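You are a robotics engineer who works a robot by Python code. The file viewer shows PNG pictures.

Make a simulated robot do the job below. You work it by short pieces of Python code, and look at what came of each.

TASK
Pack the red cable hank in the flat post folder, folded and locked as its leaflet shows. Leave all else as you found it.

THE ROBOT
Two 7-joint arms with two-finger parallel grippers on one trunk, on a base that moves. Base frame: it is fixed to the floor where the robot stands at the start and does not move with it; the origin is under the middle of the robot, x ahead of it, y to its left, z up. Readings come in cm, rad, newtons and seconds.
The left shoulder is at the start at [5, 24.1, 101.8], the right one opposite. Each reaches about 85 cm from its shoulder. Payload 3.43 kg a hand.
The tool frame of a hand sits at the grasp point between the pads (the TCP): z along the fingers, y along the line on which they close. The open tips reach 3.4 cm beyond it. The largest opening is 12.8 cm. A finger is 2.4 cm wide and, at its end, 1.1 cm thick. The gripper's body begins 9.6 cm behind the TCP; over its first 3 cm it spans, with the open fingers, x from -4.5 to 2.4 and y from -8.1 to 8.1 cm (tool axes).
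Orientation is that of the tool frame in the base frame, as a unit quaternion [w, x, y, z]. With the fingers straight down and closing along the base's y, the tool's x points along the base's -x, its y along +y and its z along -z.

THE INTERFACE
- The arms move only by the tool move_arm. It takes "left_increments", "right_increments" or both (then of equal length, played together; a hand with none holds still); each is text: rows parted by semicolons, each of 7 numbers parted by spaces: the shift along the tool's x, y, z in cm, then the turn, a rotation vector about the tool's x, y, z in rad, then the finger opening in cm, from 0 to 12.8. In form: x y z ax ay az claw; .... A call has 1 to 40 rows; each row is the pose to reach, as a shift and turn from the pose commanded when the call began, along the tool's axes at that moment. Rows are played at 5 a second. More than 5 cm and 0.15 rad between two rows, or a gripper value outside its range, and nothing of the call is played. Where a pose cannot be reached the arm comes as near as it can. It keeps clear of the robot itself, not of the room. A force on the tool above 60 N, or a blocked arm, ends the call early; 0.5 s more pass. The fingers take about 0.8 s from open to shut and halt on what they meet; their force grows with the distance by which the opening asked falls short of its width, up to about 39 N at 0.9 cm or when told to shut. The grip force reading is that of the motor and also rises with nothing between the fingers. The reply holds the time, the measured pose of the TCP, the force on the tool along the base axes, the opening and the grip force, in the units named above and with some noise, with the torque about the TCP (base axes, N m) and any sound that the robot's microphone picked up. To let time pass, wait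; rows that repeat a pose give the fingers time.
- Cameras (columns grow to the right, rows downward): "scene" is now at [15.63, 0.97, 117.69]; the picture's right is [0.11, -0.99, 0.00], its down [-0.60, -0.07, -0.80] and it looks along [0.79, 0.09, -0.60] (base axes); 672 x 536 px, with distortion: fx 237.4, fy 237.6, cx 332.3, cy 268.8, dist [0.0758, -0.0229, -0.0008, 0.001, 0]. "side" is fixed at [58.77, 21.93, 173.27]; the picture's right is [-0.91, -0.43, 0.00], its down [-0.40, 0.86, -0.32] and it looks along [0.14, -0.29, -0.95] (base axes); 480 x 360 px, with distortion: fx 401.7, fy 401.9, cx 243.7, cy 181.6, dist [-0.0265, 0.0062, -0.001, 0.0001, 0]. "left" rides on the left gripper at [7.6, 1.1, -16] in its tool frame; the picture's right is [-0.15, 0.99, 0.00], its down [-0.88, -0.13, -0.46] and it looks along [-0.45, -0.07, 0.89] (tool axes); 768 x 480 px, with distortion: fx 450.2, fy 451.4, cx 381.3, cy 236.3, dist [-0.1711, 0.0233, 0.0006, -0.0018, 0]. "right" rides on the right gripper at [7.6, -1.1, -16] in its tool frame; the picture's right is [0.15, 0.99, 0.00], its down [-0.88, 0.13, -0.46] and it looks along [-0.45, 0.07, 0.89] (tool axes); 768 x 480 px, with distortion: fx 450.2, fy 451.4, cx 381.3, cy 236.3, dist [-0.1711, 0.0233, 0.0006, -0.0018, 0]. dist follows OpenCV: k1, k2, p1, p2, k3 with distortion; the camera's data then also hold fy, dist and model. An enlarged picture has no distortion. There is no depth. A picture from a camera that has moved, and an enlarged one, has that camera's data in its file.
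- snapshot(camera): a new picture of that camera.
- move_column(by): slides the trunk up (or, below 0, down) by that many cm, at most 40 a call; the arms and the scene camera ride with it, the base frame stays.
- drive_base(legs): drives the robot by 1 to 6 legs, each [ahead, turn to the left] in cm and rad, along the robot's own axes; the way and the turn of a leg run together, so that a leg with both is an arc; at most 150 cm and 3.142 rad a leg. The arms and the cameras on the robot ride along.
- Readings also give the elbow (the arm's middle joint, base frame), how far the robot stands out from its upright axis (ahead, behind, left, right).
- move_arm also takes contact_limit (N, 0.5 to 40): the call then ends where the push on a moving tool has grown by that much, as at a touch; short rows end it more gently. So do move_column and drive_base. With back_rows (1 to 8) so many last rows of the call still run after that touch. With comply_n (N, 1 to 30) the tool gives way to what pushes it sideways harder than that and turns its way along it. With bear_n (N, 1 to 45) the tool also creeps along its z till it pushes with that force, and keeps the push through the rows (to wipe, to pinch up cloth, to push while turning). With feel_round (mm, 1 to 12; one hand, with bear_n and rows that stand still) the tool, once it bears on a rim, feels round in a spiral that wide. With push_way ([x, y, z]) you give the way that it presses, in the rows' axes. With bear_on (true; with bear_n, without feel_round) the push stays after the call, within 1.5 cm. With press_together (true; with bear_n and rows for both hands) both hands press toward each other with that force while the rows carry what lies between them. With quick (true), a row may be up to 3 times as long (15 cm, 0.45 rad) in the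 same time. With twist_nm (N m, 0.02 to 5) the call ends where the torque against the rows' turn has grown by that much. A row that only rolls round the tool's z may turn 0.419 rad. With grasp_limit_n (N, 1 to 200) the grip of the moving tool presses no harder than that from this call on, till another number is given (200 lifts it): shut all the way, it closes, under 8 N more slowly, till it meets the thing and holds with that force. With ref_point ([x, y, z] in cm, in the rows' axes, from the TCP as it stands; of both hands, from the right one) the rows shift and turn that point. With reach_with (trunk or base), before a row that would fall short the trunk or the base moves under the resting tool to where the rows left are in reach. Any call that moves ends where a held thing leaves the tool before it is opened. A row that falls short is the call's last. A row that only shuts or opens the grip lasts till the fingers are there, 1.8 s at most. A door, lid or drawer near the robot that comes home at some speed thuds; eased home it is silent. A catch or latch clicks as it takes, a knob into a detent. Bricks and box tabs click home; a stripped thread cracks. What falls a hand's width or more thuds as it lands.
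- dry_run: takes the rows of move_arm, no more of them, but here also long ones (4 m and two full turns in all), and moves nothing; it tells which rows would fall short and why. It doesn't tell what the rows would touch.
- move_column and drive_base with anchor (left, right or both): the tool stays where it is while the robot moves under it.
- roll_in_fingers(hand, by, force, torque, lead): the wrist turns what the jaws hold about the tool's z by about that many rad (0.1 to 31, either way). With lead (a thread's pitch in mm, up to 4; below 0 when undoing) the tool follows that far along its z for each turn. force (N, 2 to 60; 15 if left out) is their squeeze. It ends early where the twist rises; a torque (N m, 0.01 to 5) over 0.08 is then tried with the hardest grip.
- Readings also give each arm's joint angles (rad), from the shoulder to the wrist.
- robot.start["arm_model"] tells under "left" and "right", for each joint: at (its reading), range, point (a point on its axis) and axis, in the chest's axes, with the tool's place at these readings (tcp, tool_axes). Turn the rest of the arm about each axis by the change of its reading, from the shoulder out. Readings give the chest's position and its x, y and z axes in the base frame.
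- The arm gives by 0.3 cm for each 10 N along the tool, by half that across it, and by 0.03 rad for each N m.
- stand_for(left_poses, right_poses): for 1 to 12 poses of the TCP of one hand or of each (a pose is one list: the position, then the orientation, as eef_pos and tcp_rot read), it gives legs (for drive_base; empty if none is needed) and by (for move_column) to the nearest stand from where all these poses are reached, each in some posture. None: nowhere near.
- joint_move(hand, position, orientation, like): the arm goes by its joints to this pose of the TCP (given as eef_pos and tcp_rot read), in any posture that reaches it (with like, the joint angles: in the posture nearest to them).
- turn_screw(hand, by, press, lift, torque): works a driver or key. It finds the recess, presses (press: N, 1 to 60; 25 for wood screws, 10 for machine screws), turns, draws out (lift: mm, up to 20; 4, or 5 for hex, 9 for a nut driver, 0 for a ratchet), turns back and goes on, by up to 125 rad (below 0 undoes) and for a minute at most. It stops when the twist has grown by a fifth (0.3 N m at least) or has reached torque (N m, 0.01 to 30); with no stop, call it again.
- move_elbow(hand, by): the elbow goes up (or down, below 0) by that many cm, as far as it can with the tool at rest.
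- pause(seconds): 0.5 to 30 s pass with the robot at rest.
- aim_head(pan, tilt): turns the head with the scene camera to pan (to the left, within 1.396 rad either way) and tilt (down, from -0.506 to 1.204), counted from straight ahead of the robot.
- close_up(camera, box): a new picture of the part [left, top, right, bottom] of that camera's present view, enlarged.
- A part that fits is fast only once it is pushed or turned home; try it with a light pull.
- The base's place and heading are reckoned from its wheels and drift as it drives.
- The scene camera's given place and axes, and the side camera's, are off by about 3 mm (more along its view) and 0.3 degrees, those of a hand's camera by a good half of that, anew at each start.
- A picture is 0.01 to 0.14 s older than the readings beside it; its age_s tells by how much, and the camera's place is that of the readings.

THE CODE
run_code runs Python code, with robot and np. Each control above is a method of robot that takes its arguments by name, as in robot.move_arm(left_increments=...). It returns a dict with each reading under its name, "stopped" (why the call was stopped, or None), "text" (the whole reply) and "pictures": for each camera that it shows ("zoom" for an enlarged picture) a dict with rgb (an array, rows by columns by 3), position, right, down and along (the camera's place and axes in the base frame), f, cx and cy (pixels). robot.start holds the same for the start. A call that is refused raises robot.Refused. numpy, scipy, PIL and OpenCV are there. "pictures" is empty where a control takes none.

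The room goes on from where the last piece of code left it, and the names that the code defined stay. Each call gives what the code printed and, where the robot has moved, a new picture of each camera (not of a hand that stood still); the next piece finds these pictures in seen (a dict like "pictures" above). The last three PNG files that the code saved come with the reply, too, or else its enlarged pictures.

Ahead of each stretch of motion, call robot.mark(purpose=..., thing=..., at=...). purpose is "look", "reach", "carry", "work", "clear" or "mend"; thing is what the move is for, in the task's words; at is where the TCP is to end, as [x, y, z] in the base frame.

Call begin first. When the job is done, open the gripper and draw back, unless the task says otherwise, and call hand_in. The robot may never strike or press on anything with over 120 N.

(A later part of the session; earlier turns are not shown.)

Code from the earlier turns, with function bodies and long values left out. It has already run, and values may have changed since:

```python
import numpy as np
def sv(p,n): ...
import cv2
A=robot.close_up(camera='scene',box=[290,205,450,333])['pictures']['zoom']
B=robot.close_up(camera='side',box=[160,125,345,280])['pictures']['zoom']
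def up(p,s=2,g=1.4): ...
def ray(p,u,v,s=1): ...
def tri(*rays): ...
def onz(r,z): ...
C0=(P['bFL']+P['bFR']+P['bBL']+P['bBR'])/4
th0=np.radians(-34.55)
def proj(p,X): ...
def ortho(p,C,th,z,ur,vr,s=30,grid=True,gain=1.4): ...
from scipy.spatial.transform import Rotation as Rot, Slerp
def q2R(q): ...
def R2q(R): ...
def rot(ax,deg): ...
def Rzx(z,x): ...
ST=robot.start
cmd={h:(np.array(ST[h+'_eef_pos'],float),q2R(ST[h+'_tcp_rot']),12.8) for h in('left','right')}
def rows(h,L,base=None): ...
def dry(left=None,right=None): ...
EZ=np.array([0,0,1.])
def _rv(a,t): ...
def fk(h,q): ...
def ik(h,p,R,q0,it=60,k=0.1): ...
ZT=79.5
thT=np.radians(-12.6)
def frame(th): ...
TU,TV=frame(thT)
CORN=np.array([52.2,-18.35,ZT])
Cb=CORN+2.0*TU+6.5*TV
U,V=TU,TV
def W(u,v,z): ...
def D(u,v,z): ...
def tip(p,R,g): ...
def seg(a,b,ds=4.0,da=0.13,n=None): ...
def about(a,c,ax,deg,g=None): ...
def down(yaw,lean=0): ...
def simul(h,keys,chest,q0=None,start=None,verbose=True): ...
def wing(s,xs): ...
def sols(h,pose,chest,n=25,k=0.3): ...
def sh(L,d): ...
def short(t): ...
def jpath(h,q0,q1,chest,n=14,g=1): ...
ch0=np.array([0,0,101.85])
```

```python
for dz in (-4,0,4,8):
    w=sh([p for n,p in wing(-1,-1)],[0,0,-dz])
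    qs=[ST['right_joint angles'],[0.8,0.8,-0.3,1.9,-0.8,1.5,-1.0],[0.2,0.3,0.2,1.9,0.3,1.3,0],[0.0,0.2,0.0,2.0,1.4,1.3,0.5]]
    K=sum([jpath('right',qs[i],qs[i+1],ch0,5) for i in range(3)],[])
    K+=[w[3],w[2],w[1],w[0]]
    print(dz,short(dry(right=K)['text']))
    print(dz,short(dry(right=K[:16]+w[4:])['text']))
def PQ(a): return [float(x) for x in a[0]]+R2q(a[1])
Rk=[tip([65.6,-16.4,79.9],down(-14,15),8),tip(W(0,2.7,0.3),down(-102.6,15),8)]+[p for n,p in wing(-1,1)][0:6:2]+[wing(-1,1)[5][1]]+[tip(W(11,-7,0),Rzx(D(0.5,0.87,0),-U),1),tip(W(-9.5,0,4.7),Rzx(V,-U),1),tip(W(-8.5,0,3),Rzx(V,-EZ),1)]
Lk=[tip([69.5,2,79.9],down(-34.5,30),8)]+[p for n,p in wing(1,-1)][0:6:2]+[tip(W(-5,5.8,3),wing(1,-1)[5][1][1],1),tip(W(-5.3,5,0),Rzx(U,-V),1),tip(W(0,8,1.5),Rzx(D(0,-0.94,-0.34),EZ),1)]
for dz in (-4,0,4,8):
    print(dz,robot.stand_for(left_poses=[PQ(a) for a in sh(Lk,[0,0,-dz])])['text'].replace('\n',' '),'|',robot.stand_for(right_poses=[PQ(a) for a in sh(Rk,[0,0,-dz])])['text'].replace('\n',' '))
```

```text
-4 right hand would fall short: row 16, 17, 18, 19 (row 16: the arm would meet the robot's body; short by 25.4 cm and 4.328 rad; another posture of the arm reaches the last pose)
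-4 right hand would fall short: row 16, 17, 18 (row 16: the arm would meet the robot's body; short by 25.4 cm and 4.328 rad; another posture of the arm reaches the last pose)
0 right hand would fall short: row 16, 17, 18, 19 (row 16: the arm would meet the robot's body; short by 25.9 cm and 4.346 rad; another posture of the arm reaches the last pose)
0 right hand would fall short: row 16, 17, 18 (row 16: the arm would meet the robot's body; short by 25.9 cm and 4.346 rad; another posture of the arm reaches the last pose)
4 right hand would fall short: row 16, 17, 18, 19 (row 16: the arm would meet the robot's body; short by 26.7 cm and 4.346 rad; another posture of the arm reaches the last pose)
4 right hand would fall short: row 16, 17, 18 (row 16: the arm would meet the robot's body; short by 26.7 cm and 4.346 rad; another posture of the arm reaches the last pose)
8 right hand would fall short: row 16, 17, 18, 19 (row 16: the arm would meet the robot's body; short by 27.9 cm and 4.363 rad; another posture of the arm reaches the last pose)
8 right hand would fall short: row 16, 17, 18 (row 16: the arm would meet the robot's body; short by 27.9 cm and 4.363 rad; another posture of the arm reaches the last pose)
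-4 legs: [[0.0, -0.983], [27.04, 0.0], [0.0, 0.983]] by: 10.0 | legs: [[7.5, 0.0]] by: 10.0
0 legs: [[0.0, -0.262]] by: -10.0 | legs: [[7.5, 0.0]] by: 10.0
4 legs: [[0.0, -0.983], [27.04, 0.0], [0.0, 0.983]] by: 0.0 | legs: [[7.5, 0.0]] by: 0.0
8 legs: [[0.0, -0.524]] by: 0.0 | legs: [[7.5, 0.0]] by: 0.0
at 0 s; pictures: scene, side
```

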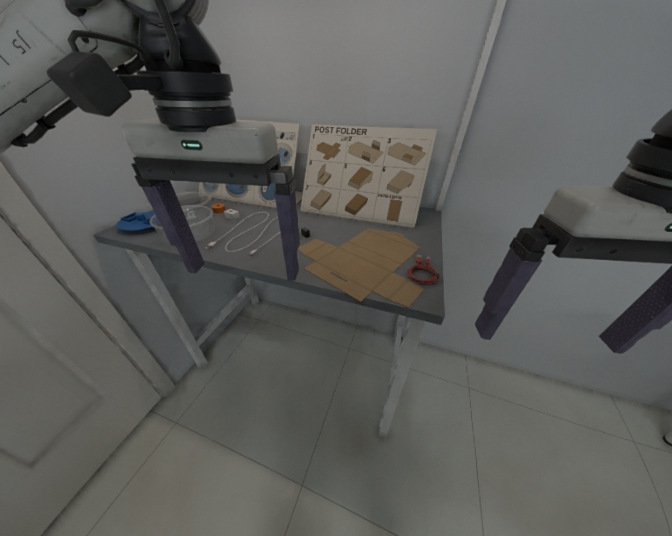

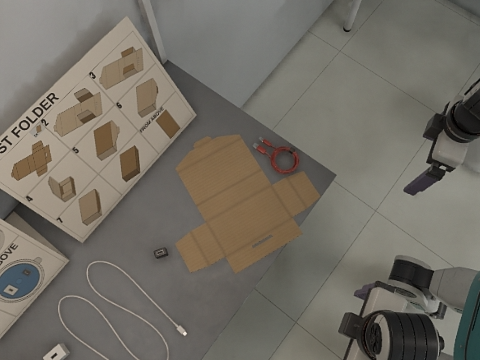

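```python
def asfrom(L,x,y,hd,dz):
    Q=rot(EZ,-hd); return [(Q@(p-np.array([x,y,dz],float)),Q@R,g) for p,R,g in L]
def ok(h,a):
    r=robot.stand_for(**{h+'_poses':[PQ(a)]}); return r.get('legs')==[] and r.get('by')==0
def stand_uv(u,v): p=W(u,v,0); return p[0],p[1]
for st in [(0,0,0,0),(0,0,0,5),(0,0,-12.6,0),(0,0,-12.6,5),(0,0,-12.6,10),(*stand_uv(-62,0),-12.6,0),(*stand_uv(-62,0),-12.6,5)]:
    print(np.array(st),'L',''.join('+' if ok('left',a) else '-' for a in asfrom(Lk,*st)),'R',''.join('+' if ok('right',a) else '-' for a in asfrom(Rk,*st)))
```

```text
[0 0 0 0] L --+++-- R --++++-++
[0 0 0 5] L --+++-- R --++++-++
[  0.    0.  -12.6   0. ] L -++++-- R --++++-++
[  0.    0.  -12.6   5. ] L --+++-- R ---+++-+-
[  0.    0.  -12.6  10. ] L --+++-- R ---+++---
[ -4.94   1.08 -12.6    0.  ] L --+++-- R ---+++---
[ -4.94   1.08 -12.6    5.  ] L -++++-- R --++++---
at 0 s; pictures: scene, side
```

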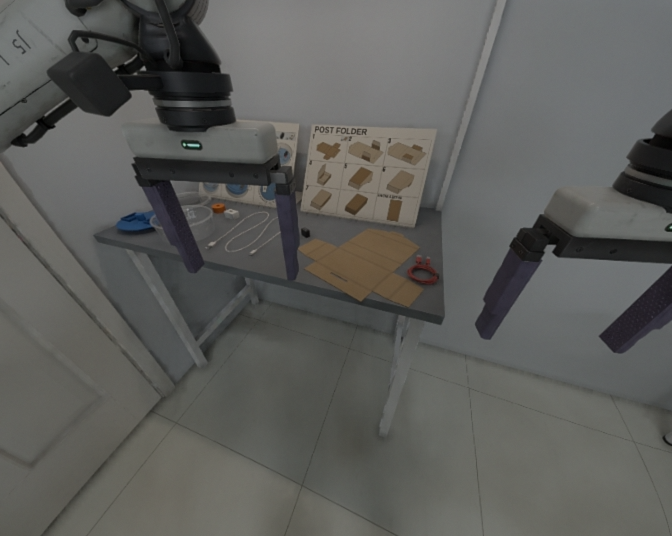

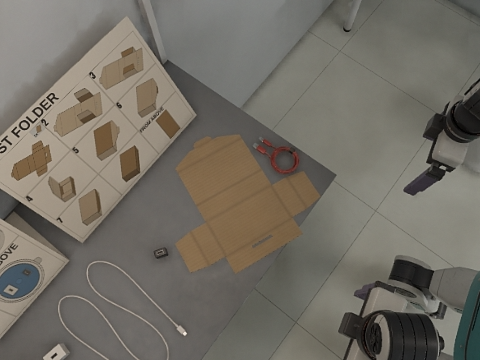

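```python
def ok2(h,a):
    t=dry(**{h:[a]})['text']
    return 'a' if 'another posture' in t else ('-' if 'fall short: row' in t else '+')
print(dry(right=[Rk[0]])['text'])
for st in [(0,0,0,0),(0,0,0,5),(0,0,-12.6,0),(0,0,-12.6,5),(4,-1,-12.6,3)]:
    print(np.array(st),'L',''.join(ok2('left',a) for a in asfrom(Lk,*st)),'R',''.join(ok2('right',a) for a in asfrom(Rk,*st)))
for a in Lk: print(short(dry(left=[a])['text']))
```

```text
every row is in reach
[0 0 0 0] L +aa+aa+ R ++aaaa++a
[0 0 0 5] L +aaaaa+ R ++aaaaa+a
[  0.    0.  -12.6   0. ] L +aa++a+ R +-aa++++a
[  0.    0.  -12.6   5. ] L +aaaaa+ R +-aaaaa+a
[  4.   -1.  -12.6   3. ] L +aa+aa+ R ++aa+a++a
every row is in reach
left hand would fall short: row 1 (row 1: joint 5 at its end (1 is at the shoulder); short by 7.8 cm and 0.593 rad; another posture of the arm reaches the last pose)
left hand would fall short: row 1 (row 1: joint 3, 5 at its end (1 is at the shoulder); short by 4.5 cm and 0.297 rad; another posture of the arm reaches the last pose)
every row is in reach
left hand would fall short: row 1 (row 1: the arm would meet the robot's body; short by 1.0 cm and 0.087 rad; another posture of the arm reaches the last pose)
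left hand would fall short: row 1 (row 1: joint 5 at its end (1 is at the shoulder); short by 10.1 cm and 0.628 rad; another posture of the arm reaches the last pose)
every row is in reach
at 0 s; pictures: scene, side
```

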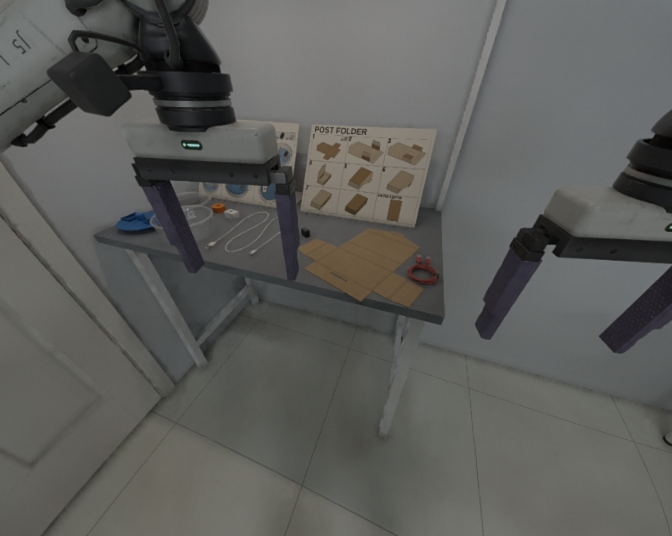

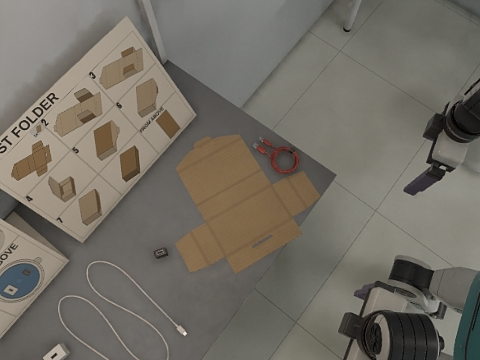

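```python
def upd(r):
    global ST
    ST=r
def show(r):
    print('t',r['time_s'],'stopped',r['stopped'],'chest',r['chest position'])
    for h in('left','right'):
        R=q2R(r[h+'_tcp_rot']);p=np.array(r[h+'_eef_pos'])+3.4*R[:,2]-Cb;F=np.array(r[h+'_contact_force']);T=np.array(r[h+'_wrist_torque']);M=np.stack([U,V,EZ])
        print(h,'tip uvz',M@p,'z',M@R[:,2],'x',M@R[:,0],'F',M@F,'T',M@T,'w',r[h+'_gripper_width'],'gf',r[h+'_finger_force'],'q',np.array(r[h+'_joint angles']))
    known=set(robot.start.keys())
    for k in r:
        if k not in known: print('  ',k,':',r[k])
def resync(h,g=None):
    cmd[h]=(np.array(ST[h+'_eef_pos'],float),q2R(ST[h+'_tcp_rot']),cmd[h][2] if g is None else g)
def move(left=None,right=None,quiet=False,**kw):
    n=max(len(left or []),len(right or []))
    LL={}
    for h,L in(('left',left),('right',right)):
        if L: LL[h]=list(L)+[L[-1]]*(n-len(L)); kw[h+'_increments']=rows(h,LL[h])
    r=robot.move_arm(**kw); upd(r)
    for h,L in LL.items():
        if r['stopped'] or 'bear_n' in kw or 'comply_n' in kw: resync(h,L[-1][2])
        else: cmd[h]=L[-1]
    if not quiet: show(r)
    return r
from scipy.interpolate import CubicSpline
def smooth(keys,n=None,ds=3.5,da=0.12,rnd=0.25):
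    # polyline through keys with rounded corners and eased ends
    dense=[keys[0]]
    for a,b in zip(keys,keys[1:]): dense+=seg(a,b,ds/12,da/12)
    Pp=np.array([np.r_[d[0],d[2]] for d in dense]); Q=Rot.from_matrix(np.array([d[1] for d in dense])).as_quat()
    for i in range(1,len(Q)):
        if Q[i]@Q[i-1]<0: Q[i]*=-1
    X=np.hstack([Pp,Q]); w=int(min(len(X)-1,max(1,rnd*24)))
    Xp=np.vstack([2*X[0]-X[w:0:-1],X,2*X[-1]-X[-2:-w-2:-1]]); ker=np.ones(2*w+1)/(2*w+1)
    X=np.stack([np.convolve(Xp[:,j],ker,'valid') for j in range(8)],1)
    n=n or int(np.ceil((len(X)-1)/12*1.05))+1
    t=np.arange(1,n+1)/n; s=(t-0.2*np.sin(2*np.pi*t)/(2*np.pi))*(len(X)-1)
    Y=np.stack([np.interp(s,np.arange(len(X)),X[:,j]) for j in range(8)],1)
    return [(y[:3],Rot.from_quat(y[4:]).as_matrix(),float(np.clip(y[3],0,12.8))) for y in Y]
def path(h,*keys,**kw): return smooth([cmd[h]]+list(keys),**kw)
def both(lk,rk,**kw):
    n=max(len(path('left',*lk,**kw)),len(path('right',*rk,**kw))); return dict(left=path('left',*lk,n=n,**kw),right=path('right',*rk,n=n,**kw))
H,e=tri(ray(A,1117,581,2),ray(B,945,242,3)); print(H,e)
pa=tri(ray(A,1090,420,2),ray(B,729,133,3))[0]; pc=tri(ray(A,1164,437,2),ray(B,767,88,3))[0]; print(pa,pc)
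U0,V0=frame(th0)
Lp=tip(C0+2.5*U0+2*V0+[0,0,2.3],down(-27,30),8)
Rp=tip([H[0]+0.3,H[1],ZT+3.0],down(-13,10),9.6)
m=both([Lp],[Rp]); print(len(m['left']),dry(**m)['text'])
robot.mark(purpose='reach',thing='red cable hank',at=[float(x) for x in Rp[0]])
r=move(**m)
```

```text
[ 65.36 -16.34  80.09] 0.016554669076342086
[ 74.21 -17.    80.06] [ 73.73 -19.35  79.87]
12 every row is in reach
t 3.0 stopped None chest [0.07, -0.02, 101.81]
left tip uvz [11.26 16.77  2.52] z [ 0.48 -0.12 -0.87] x [-0.84  0.22 -0.5 ] F [-1.04 -0.85 -0.7 ] T [-0.02  0.03 -0.02] w 7.96 gf 0.1 q [ 1.63  0.18 -1.55  0.97 -1.72  1.13 -2.79]
right tip uvz [10.72 -1.61  2.89] z [ 0.17 -0.   -0.99] x [-0.99  0.   -0.17] F [ 0.48 -0.3   0.  ] T [-0.01  0.01  0.02] w 9.48 gf 0.1 q [ 1.7   0.26 -1.58  0.84 -1.62  1.56 -2.34]
   left joints allow a turn about the tool's z of : [0.175, -5.934]
   right joints allow a turn about the tool's z of : [5.236, -0.524]
at 3 s; pictures: scene, right, left, side
```

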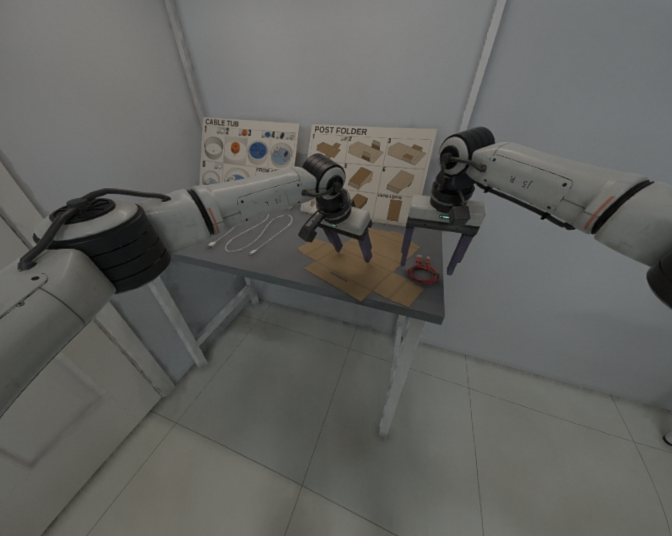

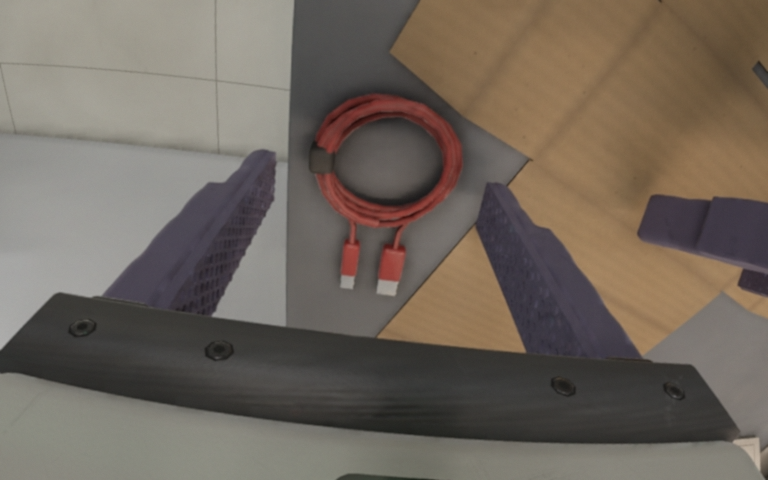

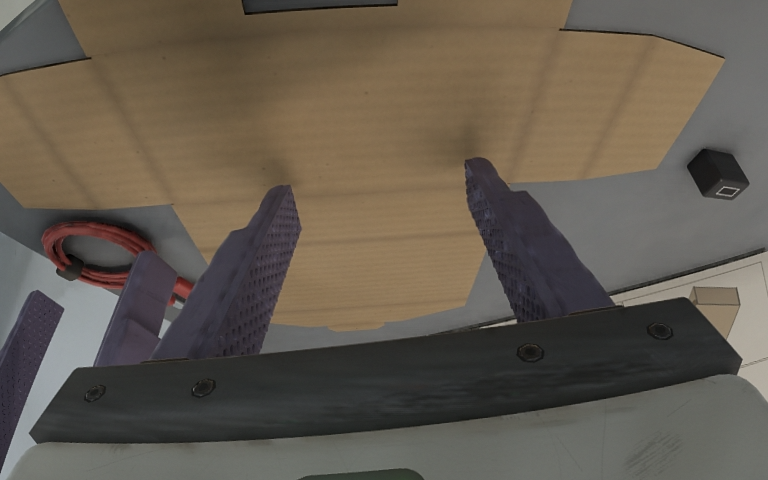

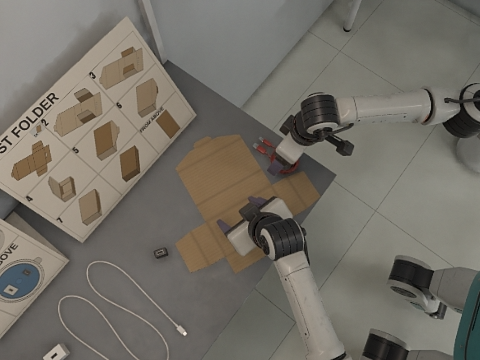

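```python
def finger_lines(h,st=None):
    st=st or ST; p=np.array(st[h+'_eef_pos']);R=q2R(st[h+'_tcp_rot']);w=st[h+'_gripper_width']/2;L=[]
    for s in(1,-1):
        c=[(-1.2,s*w),(1.2,s*w),(1.2,s*(w+1.1)),(-1.2,s*(w+1.1)),(-1.2,s*w)]
        L.append(np.array([p+R@[x,y,3.4] for x,y in c]))
        for x,y in c[:2]: L.append(np.array([p+R@[x,y,3.4],p+R@[x,y,0]]))
    return L
def draw(p,lines,s=1.6,gain=1.3,col=(0,255,0),im=None):
    if im is None: im=up(p,s,gain).copy()
    for L in lines:
        L=np.vstack([np.linspace(a,b,8) for a,b in zip(L,L[1:])])
        d=L-np.array(p['position']); zz=d@np.array(p['along']); keep=zz>0.45*np.linalg.norm(d,axis=1)
        if keep.sum()<2: continue
        uv=(proj(p,L[keep])+0.5)*s-0.5
        cv2.polylines(im,[np.round(uv*16).astype(np.int32)],False,col,1,cv2.LINE_AA,4)
    return im
OUT=[(-9.35,9.2),(-4.8,9.2),(-4.7,9.05),(-4.7,13.5),(-3.9,18),(3.9,18),(4.7,13.5),(4.7,9.05),(4.8,9.2),(20.55,9.2),(22.8,4),(22.8,2.5),(23.6,2.5),(24.3,1.8)]
OUT=OUT+[(u,-v) for u,v in OUT[::-1]]+OUT[:1]
def outline(C,th,z):
    u_,v_=frame(th); return np.array([np.array([C[0],C[1],z])+u*u_+v*v_ for u,v in OUT])
tl=[np.array([CORN+50*TU,CORN,CORN+50*TV])]
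ring=[np.array([H+3.5*np.array([np.cos(a),np.sin(a),0]) for a in np.linspace(0,2*np.pi,30)])]
for c in('right','left'): sv(draw(seen[c],[outline(C0,th0,79.76)]+tl+ring+finger_lines('left')+finger_lines('right'),1.8),c+'.png')
Z=robot.close_up(camera='scene',box=[290,190,480,340])['pictures']['zoom']
sv(draw(Z,[outline(C0,th0,79.76)]+tl+finger_lines('left')+finger_lines('right'),2),'a.png')
cal1=dict(seen),dict(ST),Z
```

```text
at 3 s; pictures: right.png, left.png, a.png
```

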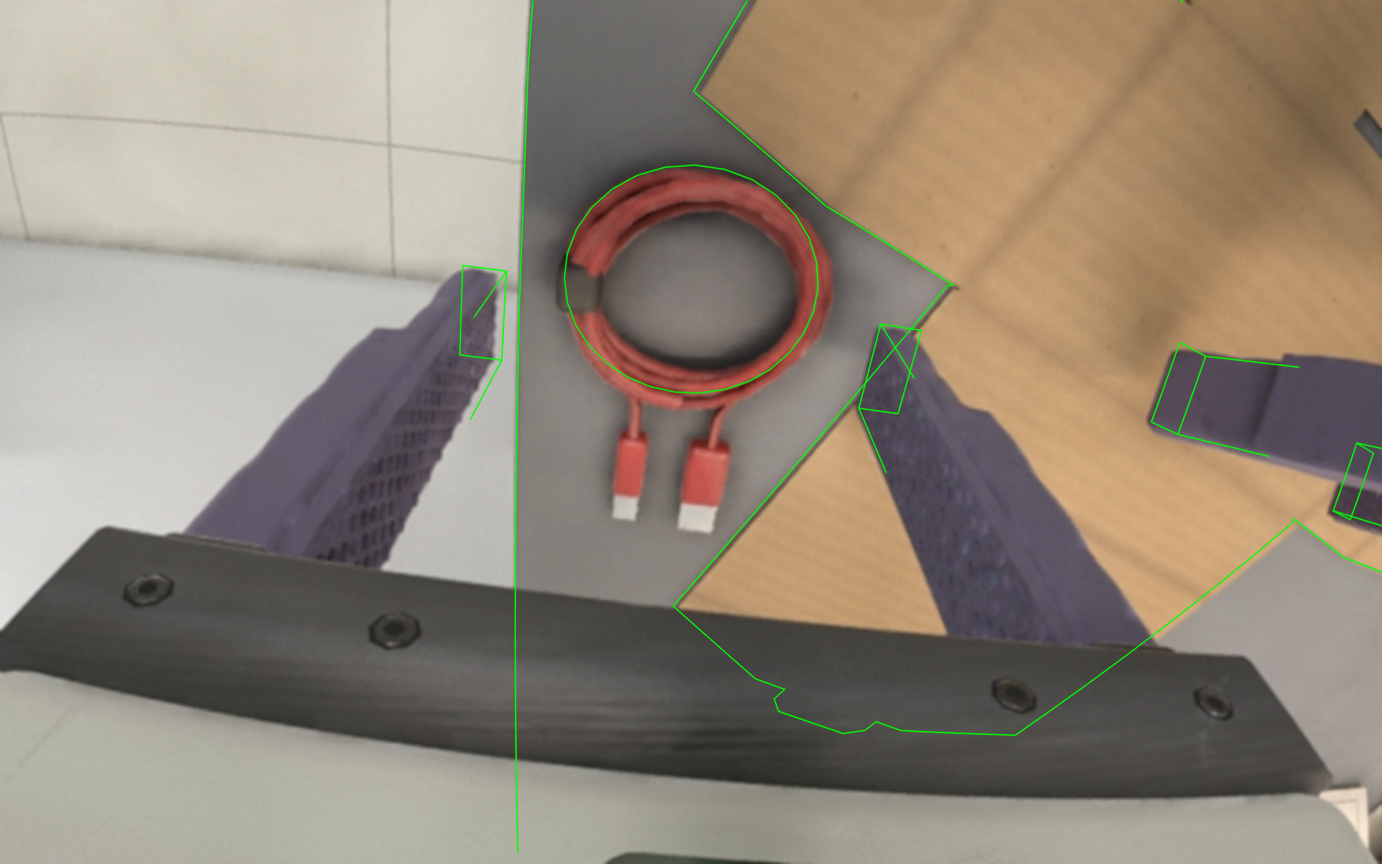

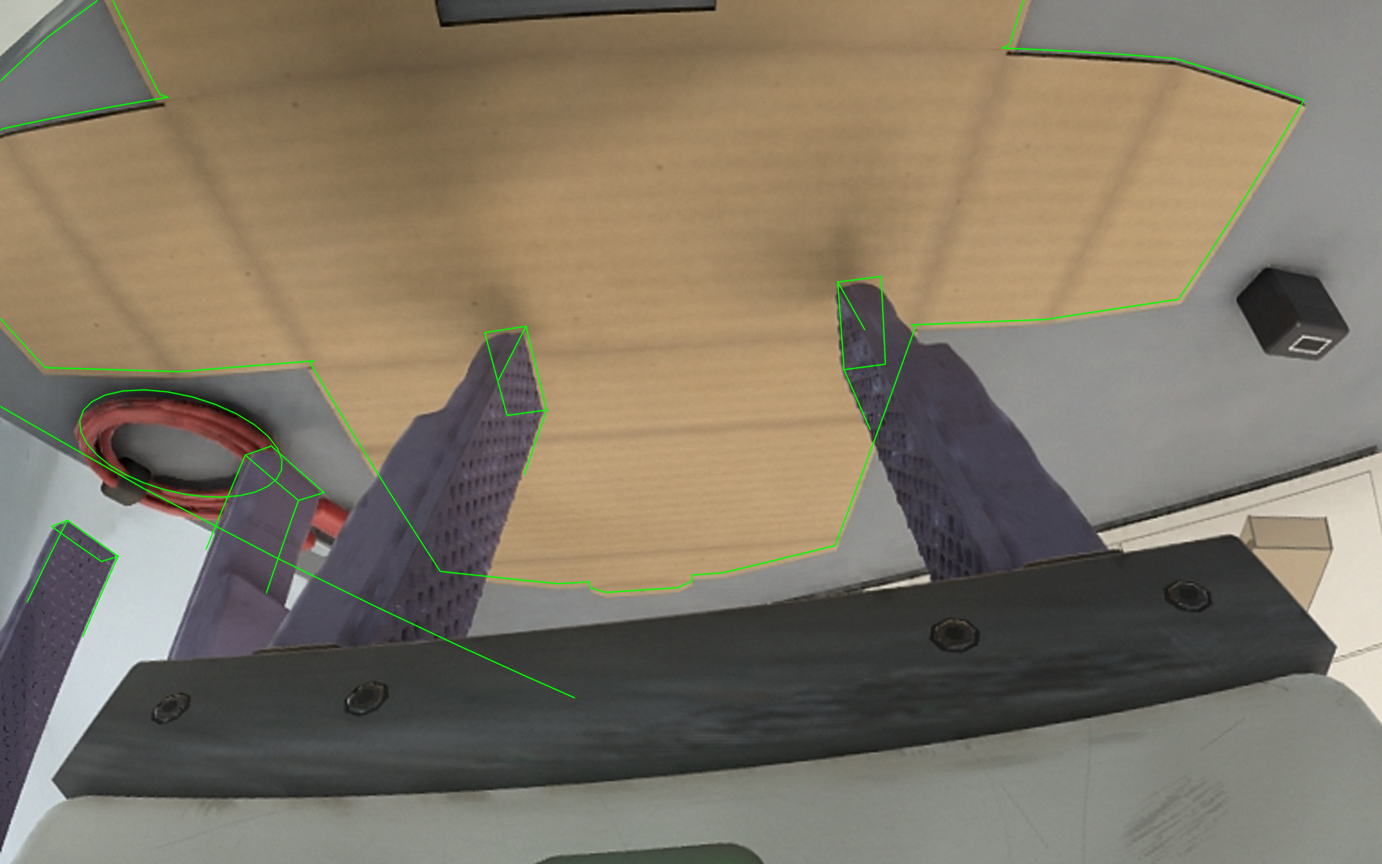

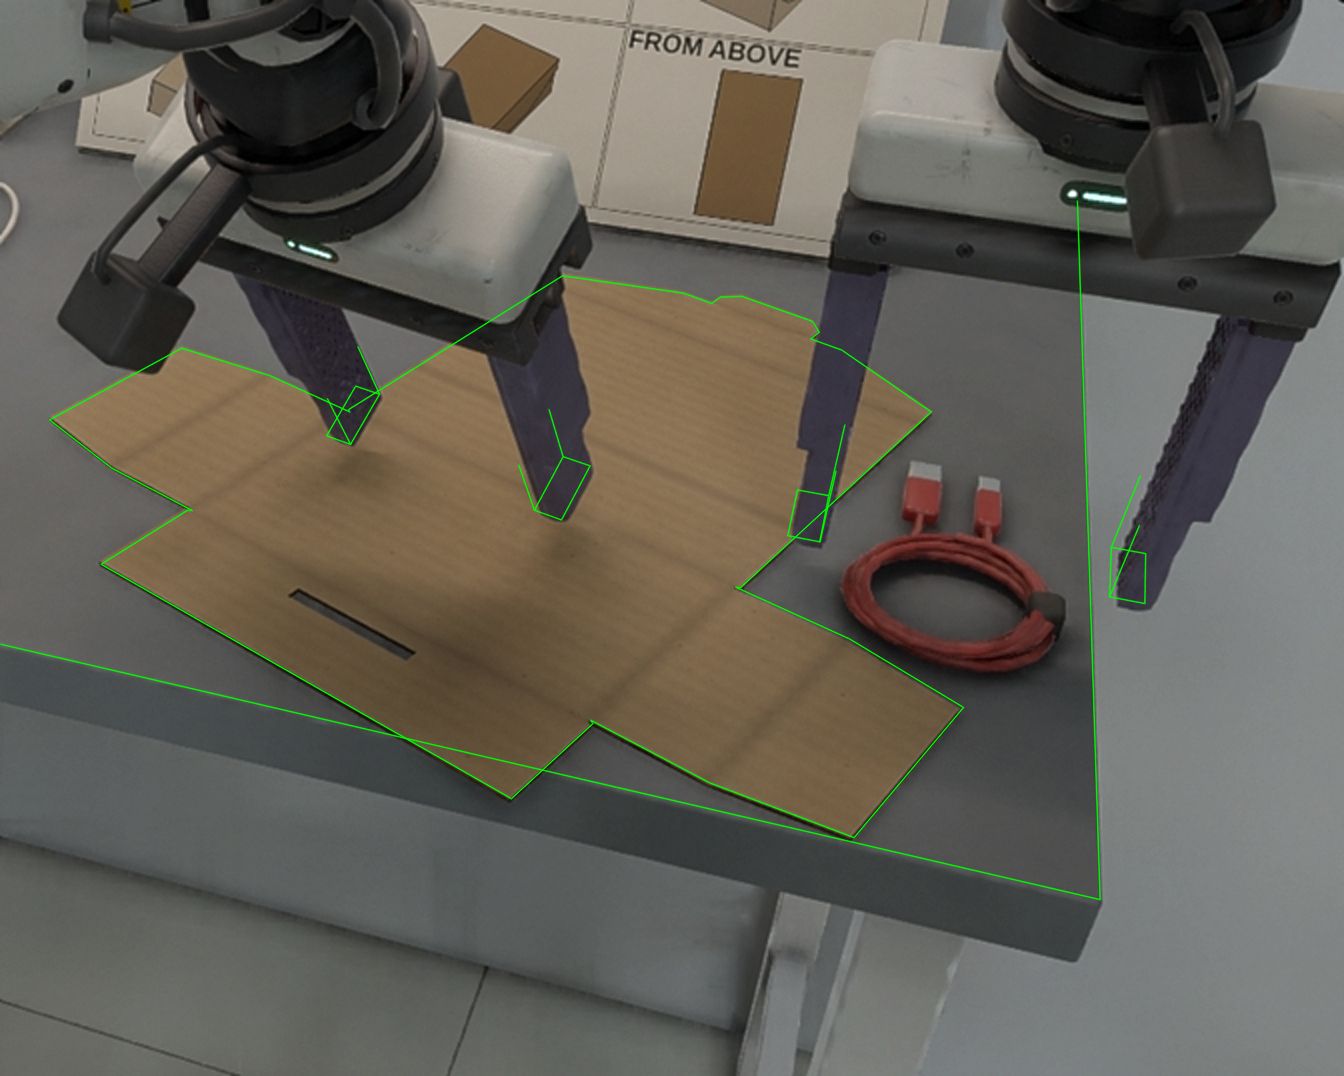

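```python
Rg=tip([65.85,-16.38,ZT+0.42],down(-13,10),9.0)
robot.mark(purpose='reach',thing='red cable hank',at=[float(x) for x in Rg[0]])
r=move(right=seg(cmd['right'],Rg,n=4)+[(Rg[0],Rg[1],0)]*2,grasp_limit_n=15,contact_limit=10)
```

```text
t 6.1 stopped None chest [0.03, -0.01, 101.82]
left tip uvz [11.22 16.84  2.56] z [ 0.48 -0.12 -0.87] x [-0.84  0.22 -0.5 ] F [-0.26  0.25  0.4 ] T [-0.   -0.03  0.01] w 7.96 gf 0.1 q [ 1.63  0.18 -1.55  0.97 -1.72  1.13 -2.78]
right tip uvz [10.83 -1.68  0.75] z [ 0.17 -0.   -0.99] x [-0.98  0.01 -0.17] F [1.37 0.31 5.9 ] T [-0.01  0.08 -0.01] w 6.88 gf 15.2 q [ 1.67  0.27 -1.58  0.85 -1.63  1.52 -2.33]
   left_mean force : [-0.3, -0.48, 0.13]
   right_mean force : [-0.03, -0.46, 5.74]
   right joints allow a turn about the tool's z of : [5.236, -0.524]
at 6 s; pictures: scene, right, side
```

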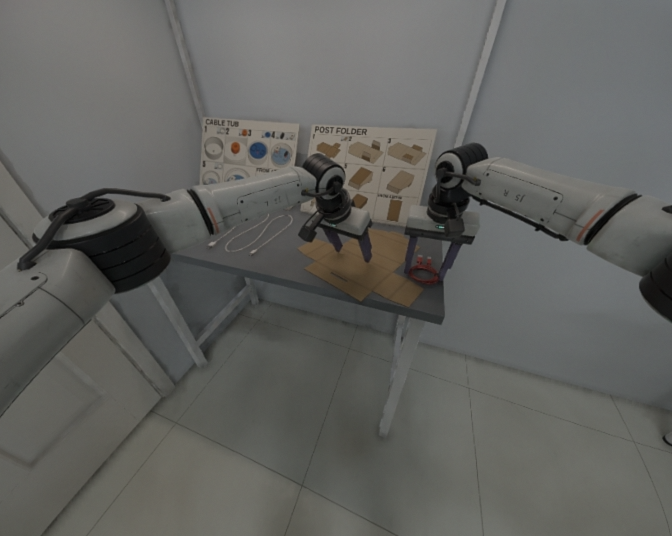

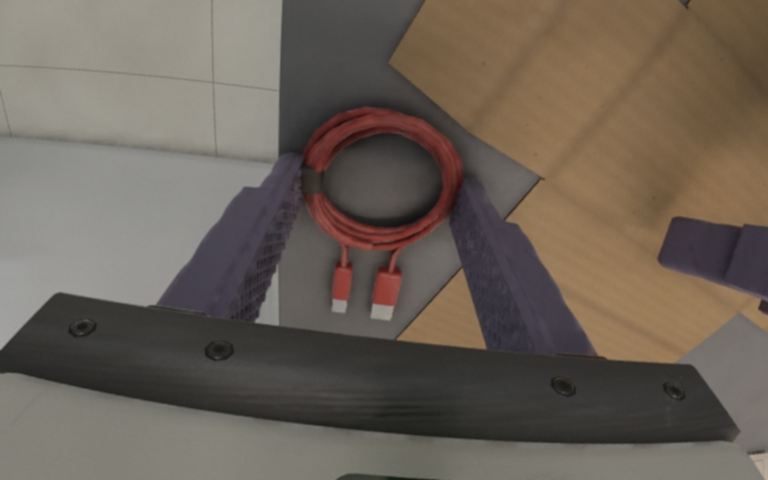

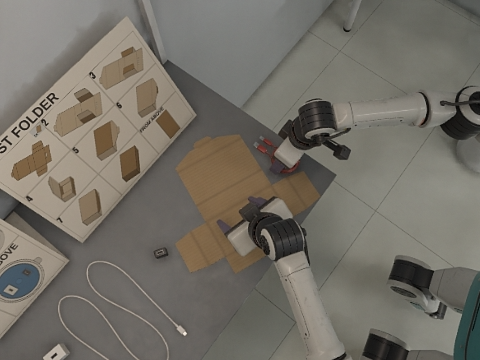

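```python
a=cmd['right']; b=cmd['left']
robot.mark(purpose='reach',thing='post folder',at=[float(x) for x in b[0]-[0,0,1.6]])
r=move(right=seg(a,(a[0]+[-0.5,0,4.0],a[1],0),n=8)+[(a[0]+[-0.5,0,4.0],a[1],0)]*2,left=seg(b,(b[0]-[0,0,1.9],b[1],8),n=12),contact_limit=3)
Z=robot.close_up(camera='scene',box=[320,220,470,310])['pictures']['zoom']
sv(draw(Z,[outline(C0,th0,79.76)]+tl+finger_lines('left')+finger_lines('right'),2),'a.png')
```

```text
t 8.9 stopped stopped in row 11 (left hand): the force on the tool changed by as much as was asked; the commanded pose now lies on the row's line, as far along as the tool got chest [0.07, -0.02, 101.81]
left tip uvz [11.35 16.68  1.4 ] z [ 0.49 -0.12 -0.87] x [-0.84  0.21 -0.5 ] F [ 0.02 -0.1   0.4 ] T [ 0.   -0.01 -0.01] w 7.96 gf 0.0 q [ 1.61  0.18 -1.56  0.97 -1.73  1.11 -2.78]
right tip uvz [10.32 -1.78  4.37] z [ 0.17 -0.   -0.99] x [-0.99  0.   -0.17] F [ 0.42 -0.52 -1.  ] T [-0.03 -0.04  0.01] w 6.85 gf 14.8 q [ 1.72  0.27 -1.57  0.85 -1.61  1.58 -2.33]
   left joints allow a turn about the tool's z of : [0.175, -5.934]
   right joints allow a turn about the tool's z of : [5.236, -0.524]
   stopped in row 11 (left hand) : the force on the tool changed by as much as was asked; the commanded pose now lies on the row's line, as far along as the tool got
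at 9 s; pictures: scene, right, left, side, a.png
```

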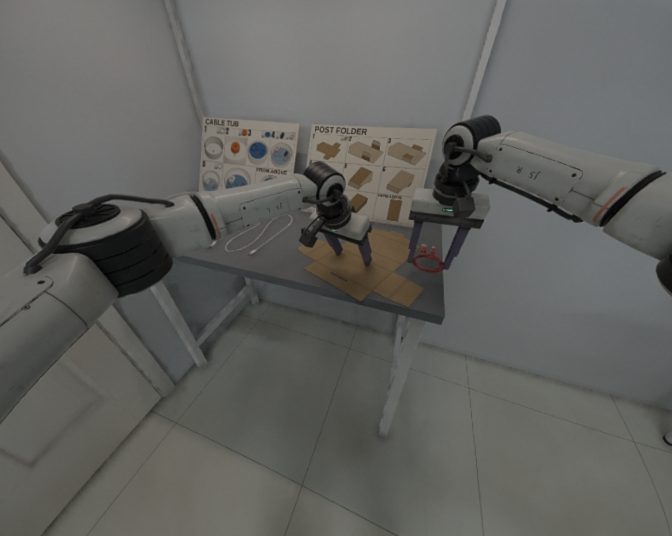

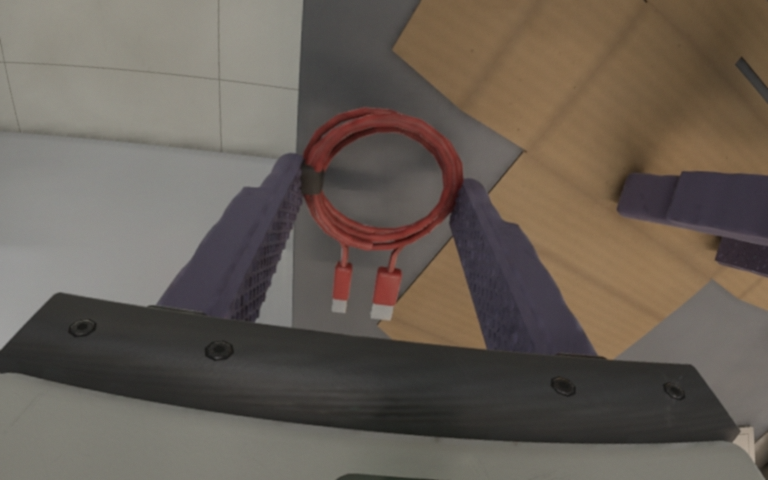

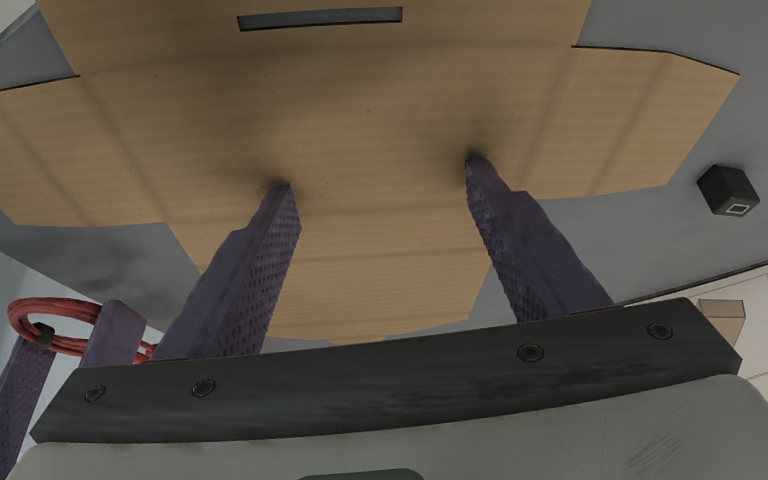

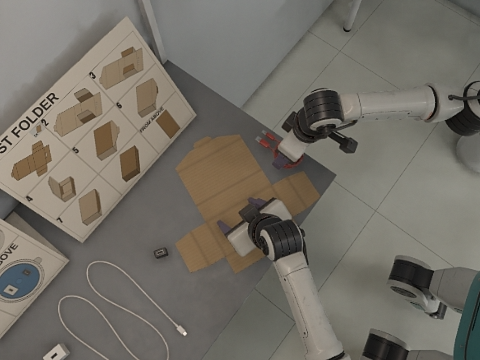

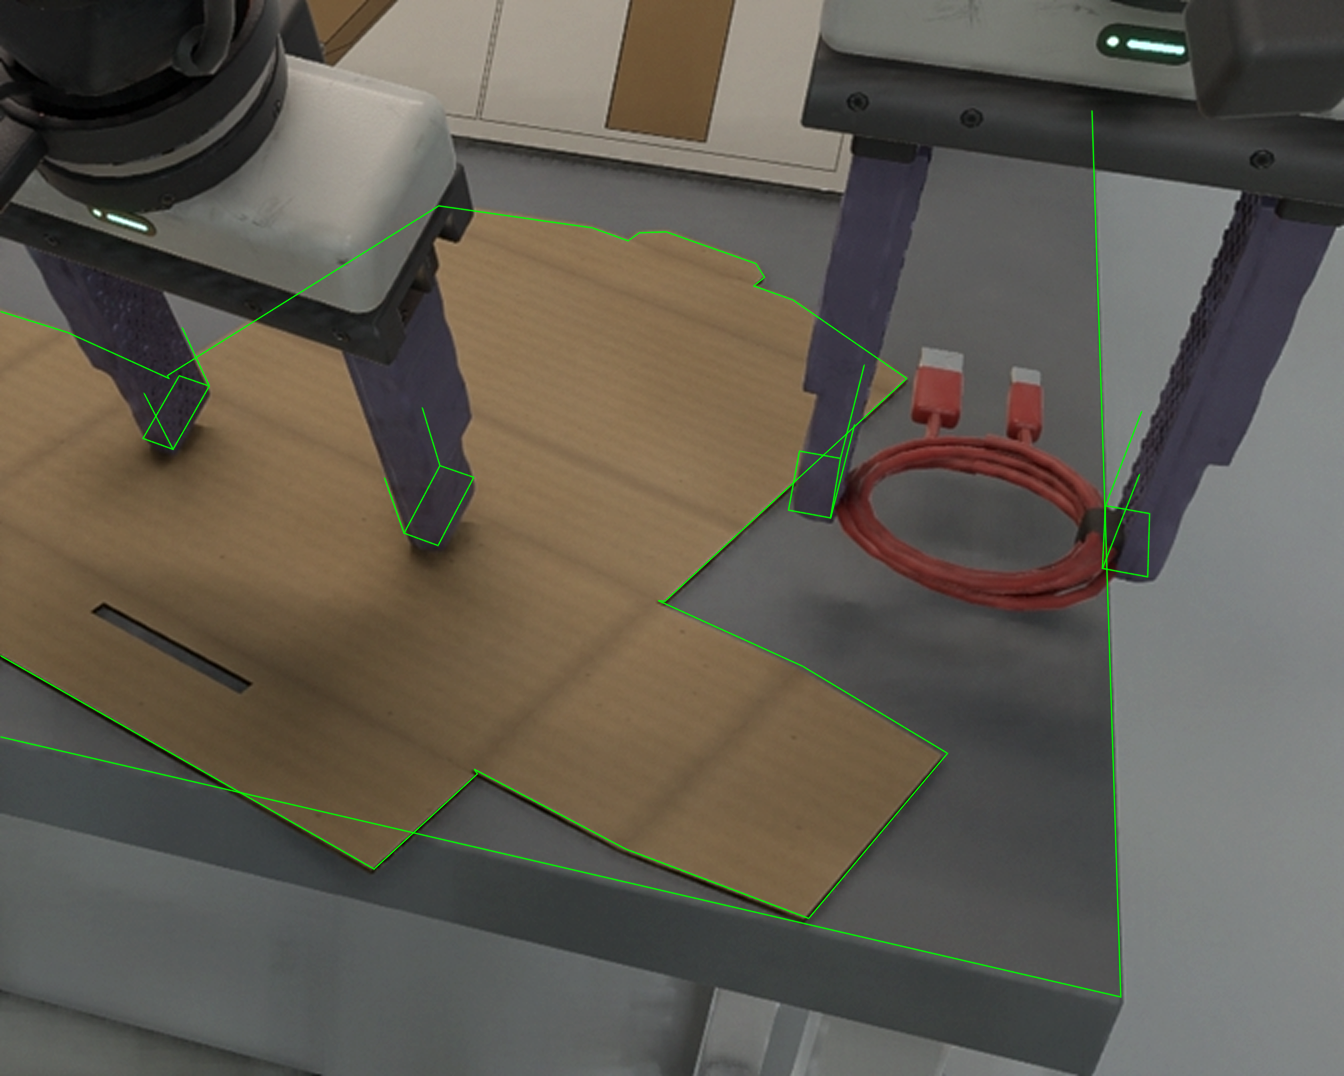

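```python
Cb=CORN+1.85*TU+6.5*TV
cmd['right']=(cmd['right'][0],down(-13,10),0); cmd['left']=(cmd['left'][0],down(-27,30),8)
Rw=tip(W(2,-21,5),down(-85,10),0)
robot.mark(purpose='carry',thing='red cable hank',at=[float(x) for x in Rw[0]])
L=path('right',Rw); print(dry(right=L)['text']); r=move(right=L)
a=cmd['left']; dth=np.degrees(thT-th0); L=[a]*3
for t in np.arange(1,15)/14:
    s=t-0.6*np.sin(2*np.pi*t)/(2*np.pi)
    p,R,g=about(a,C0,EZ,dth*s); d=(Cb-C0)*s; d[2]=0; L.append((p+d,R,g))
tx=dry(left=L)['text']; print(tx)
if tx.startswith('every'):
    robot.mark(purpose='work',thing='post folder',at=[float(x) for x in L[-1][0]])
    r=move(left=L,bear_n=6,push_way=[float(x) for x in a[1].T@(-EZ)]); print(r['text'][-400:])
Z=robot.close_up(camera='scene',box=[310,215,530,385])['pictures']['zoom']
sv(draw(Z,[outline(Cb,thT,79.76)]+tl,2),'a.png')
```

```text
every row is in reach
t 11.9 stopped None chest [0.06, -0.04, 101.81]
left tip uvz [11.51 16.66  1.41] z [ 0.48 -0.12 -0.87] x [-0.84  0.22 -0.5 ] F [0.21 0.46 0.6 ] T [-0.02 -0.02  0.02] w 7.96 gf 0.5 q [ 1.61  0.17 -1.56  0.97 -1.73  1.11 -2.78]
right tip uvz [  2.26 -20.94   5.12] z [ 0.05 -0.16 -0.99] x [-0.3   0.94 -0.17] F [ 0.08 -1.72 -1.  ] T [-0.01  0.02  0.  ] w 6.85 gf 14.4 q [ 1.78  0.79 -1.59  1.42 -1.59  1.81 -1.05]
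   right joints allow a turn about the tool's z of : [4.014, -1.92]
every row is in reach
t 15.7 stopped None chest [0.03, -0.0, 101.82]
left tip uvz [2.65 2.21 1.48] z [ 0.5   0.07 -0.86] x [-0.85 -0.11 -0.51] F [0.82 1.82 6.2 ] T [ 0.1  -0.1   0.02] w 7.96 gf 0.2 q [ 1.69 -0.1  -1.66  1.22 -1.94  1.35 -1.84]
right tip uvz [  2.23 -20.92   5.15] z [ 0.05 -0.16 -0.99] x [-0.3   0.94 -0.17] F [ 0.61  0.96 -0.6 ] T [ 0.01  0.03 -0.02] w 6.85 gf 14.8 q [ 1.78  0.79 -1.59  1.42 -1.59  1.81 -1.05]
   left joints allow a turn about the tool's z of : [1.222, -5.236]
, 1.421, -1.595, 1.812, -1.052]
right_elbow: [27.71, -44.69, 106.7]
left joints allow a turn about the tool's z of: [1.222, -5.236]
trunk travel left (down, up): [-18.9, 21.2]
robot x, y, heading: [-0.2, -0.09, 0.001]
stands out: [59.9, 28.0, 29.7, 51.0]
chest position: [0.03, -0.0, 101.82]
chest axes: [[1.0, 0.0, 0.0005], [0.0, 1.0, -0.0002], [-0.0005, 0.0002, 1.0]]
head pan, tilt: [0.112, 0.648]
at 16 s; pictures: scene, right, left, side, a.png
```

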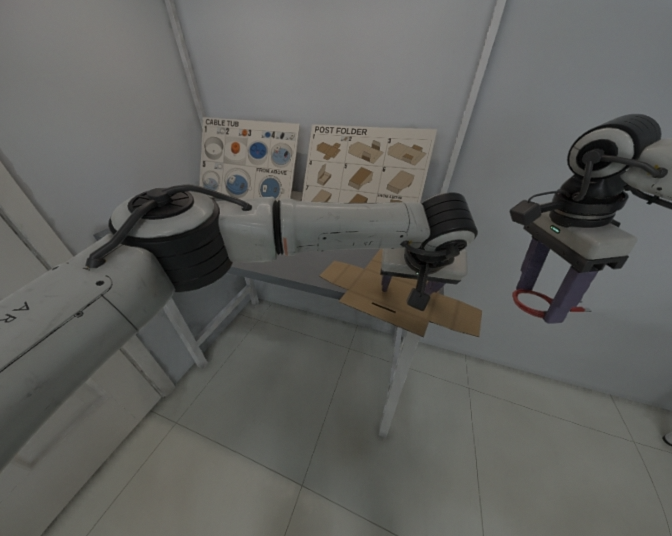

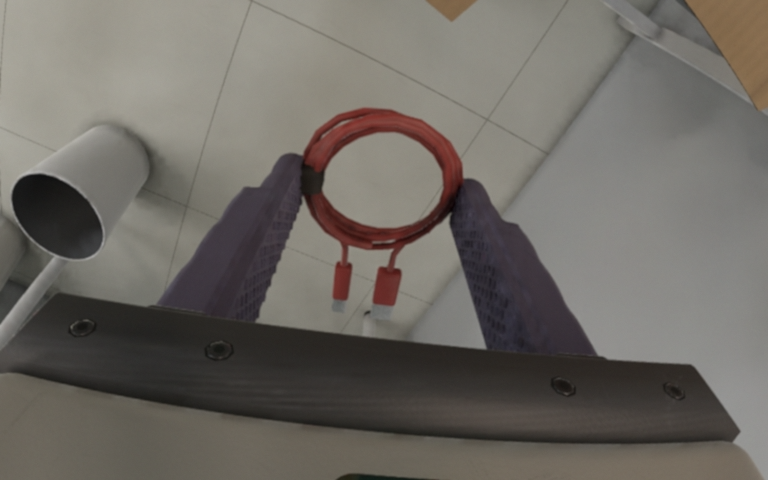

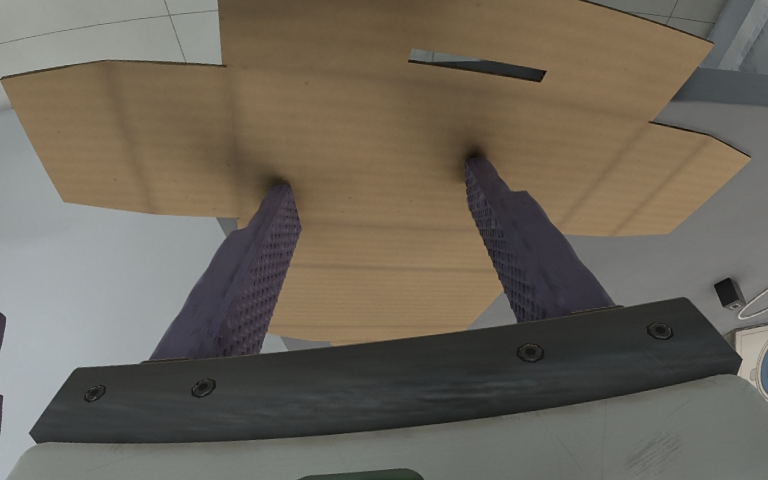

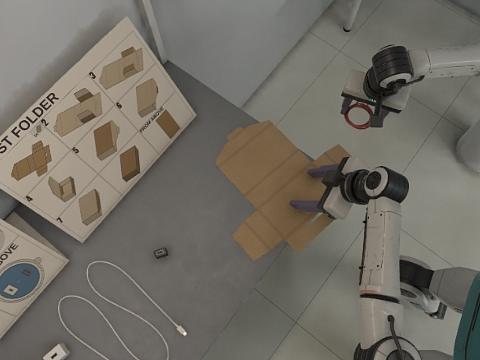

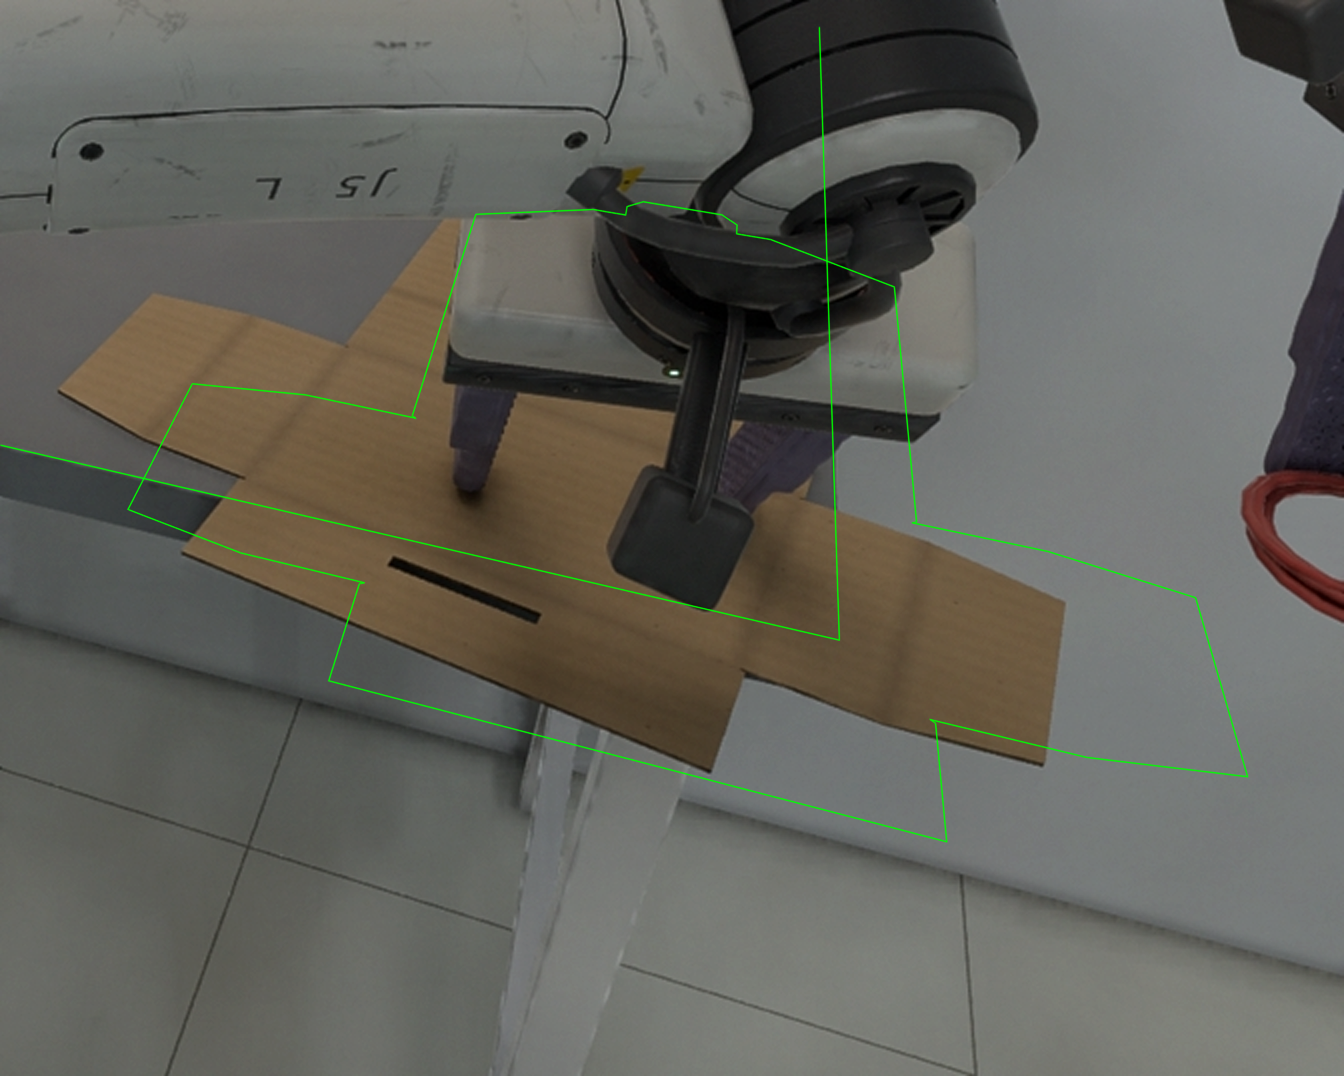

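```python
from scipy.optimize import least_squares
def fitblank(obs,z=None):
    def res(x):
        u_,v_=frame(x[3]);zz=x[2] if z is None else z;o=[]
        for p,s,(u,v),uv in obs:
            X=np.array([x[0],x[1],zz])+u*u_+v*v_; oo,d=ray(p,*uv,s); o+=list(np.cross(X-oo,d))
        return o
    f=least_squares(res,[Cb[0],Cb[1],79.8,thT]); x=f.x; d=x[:3]-Cb
    print('C',x[:3],'th',np.degrees(x[3]).round(2),'rel uv',np.array([d@U,d@V]),'rms',np.sqrt(np.mean(f.fun**2)).round(3)); return x
xs=fitblank([(Z,2,(-3.9,18),(59,390)),(Z,2,(3.9,18),(153,294)),(Z,2,(-9.35,9.2),(182,551)),(Z,2,(-9.35,-9.2),(711,768)),(Z,2,(-3.9,-18),(1045,763)),(Z,2,(3.9,-18),(1066,602))])
pl=seen['left']
xl=fitblank([(pl,1,(-3.9,18),(750,157)),(pl,1,(3.9,18),(669,233)),(pl,1,(-9.35,9.2),(713,43)),(pl,1,(-3.9,-18),(1,79)),(pl,1,(3.9,-18),(63,202)),(pl,1,(-4.7,-9.1),(225,67)),(pl,1,(-4.7,9.1),(650,123))])
```

```text
C [58.45 -8.39 79.7 ] th -23.95 rel uv [2.07 4.58] rms 0.028
C [58.72 -8.25 79.86] th -23.6 rel uv [2.3  4.78] rms 0.037
at 16 s; pictures: none, as the robot has not moved
```

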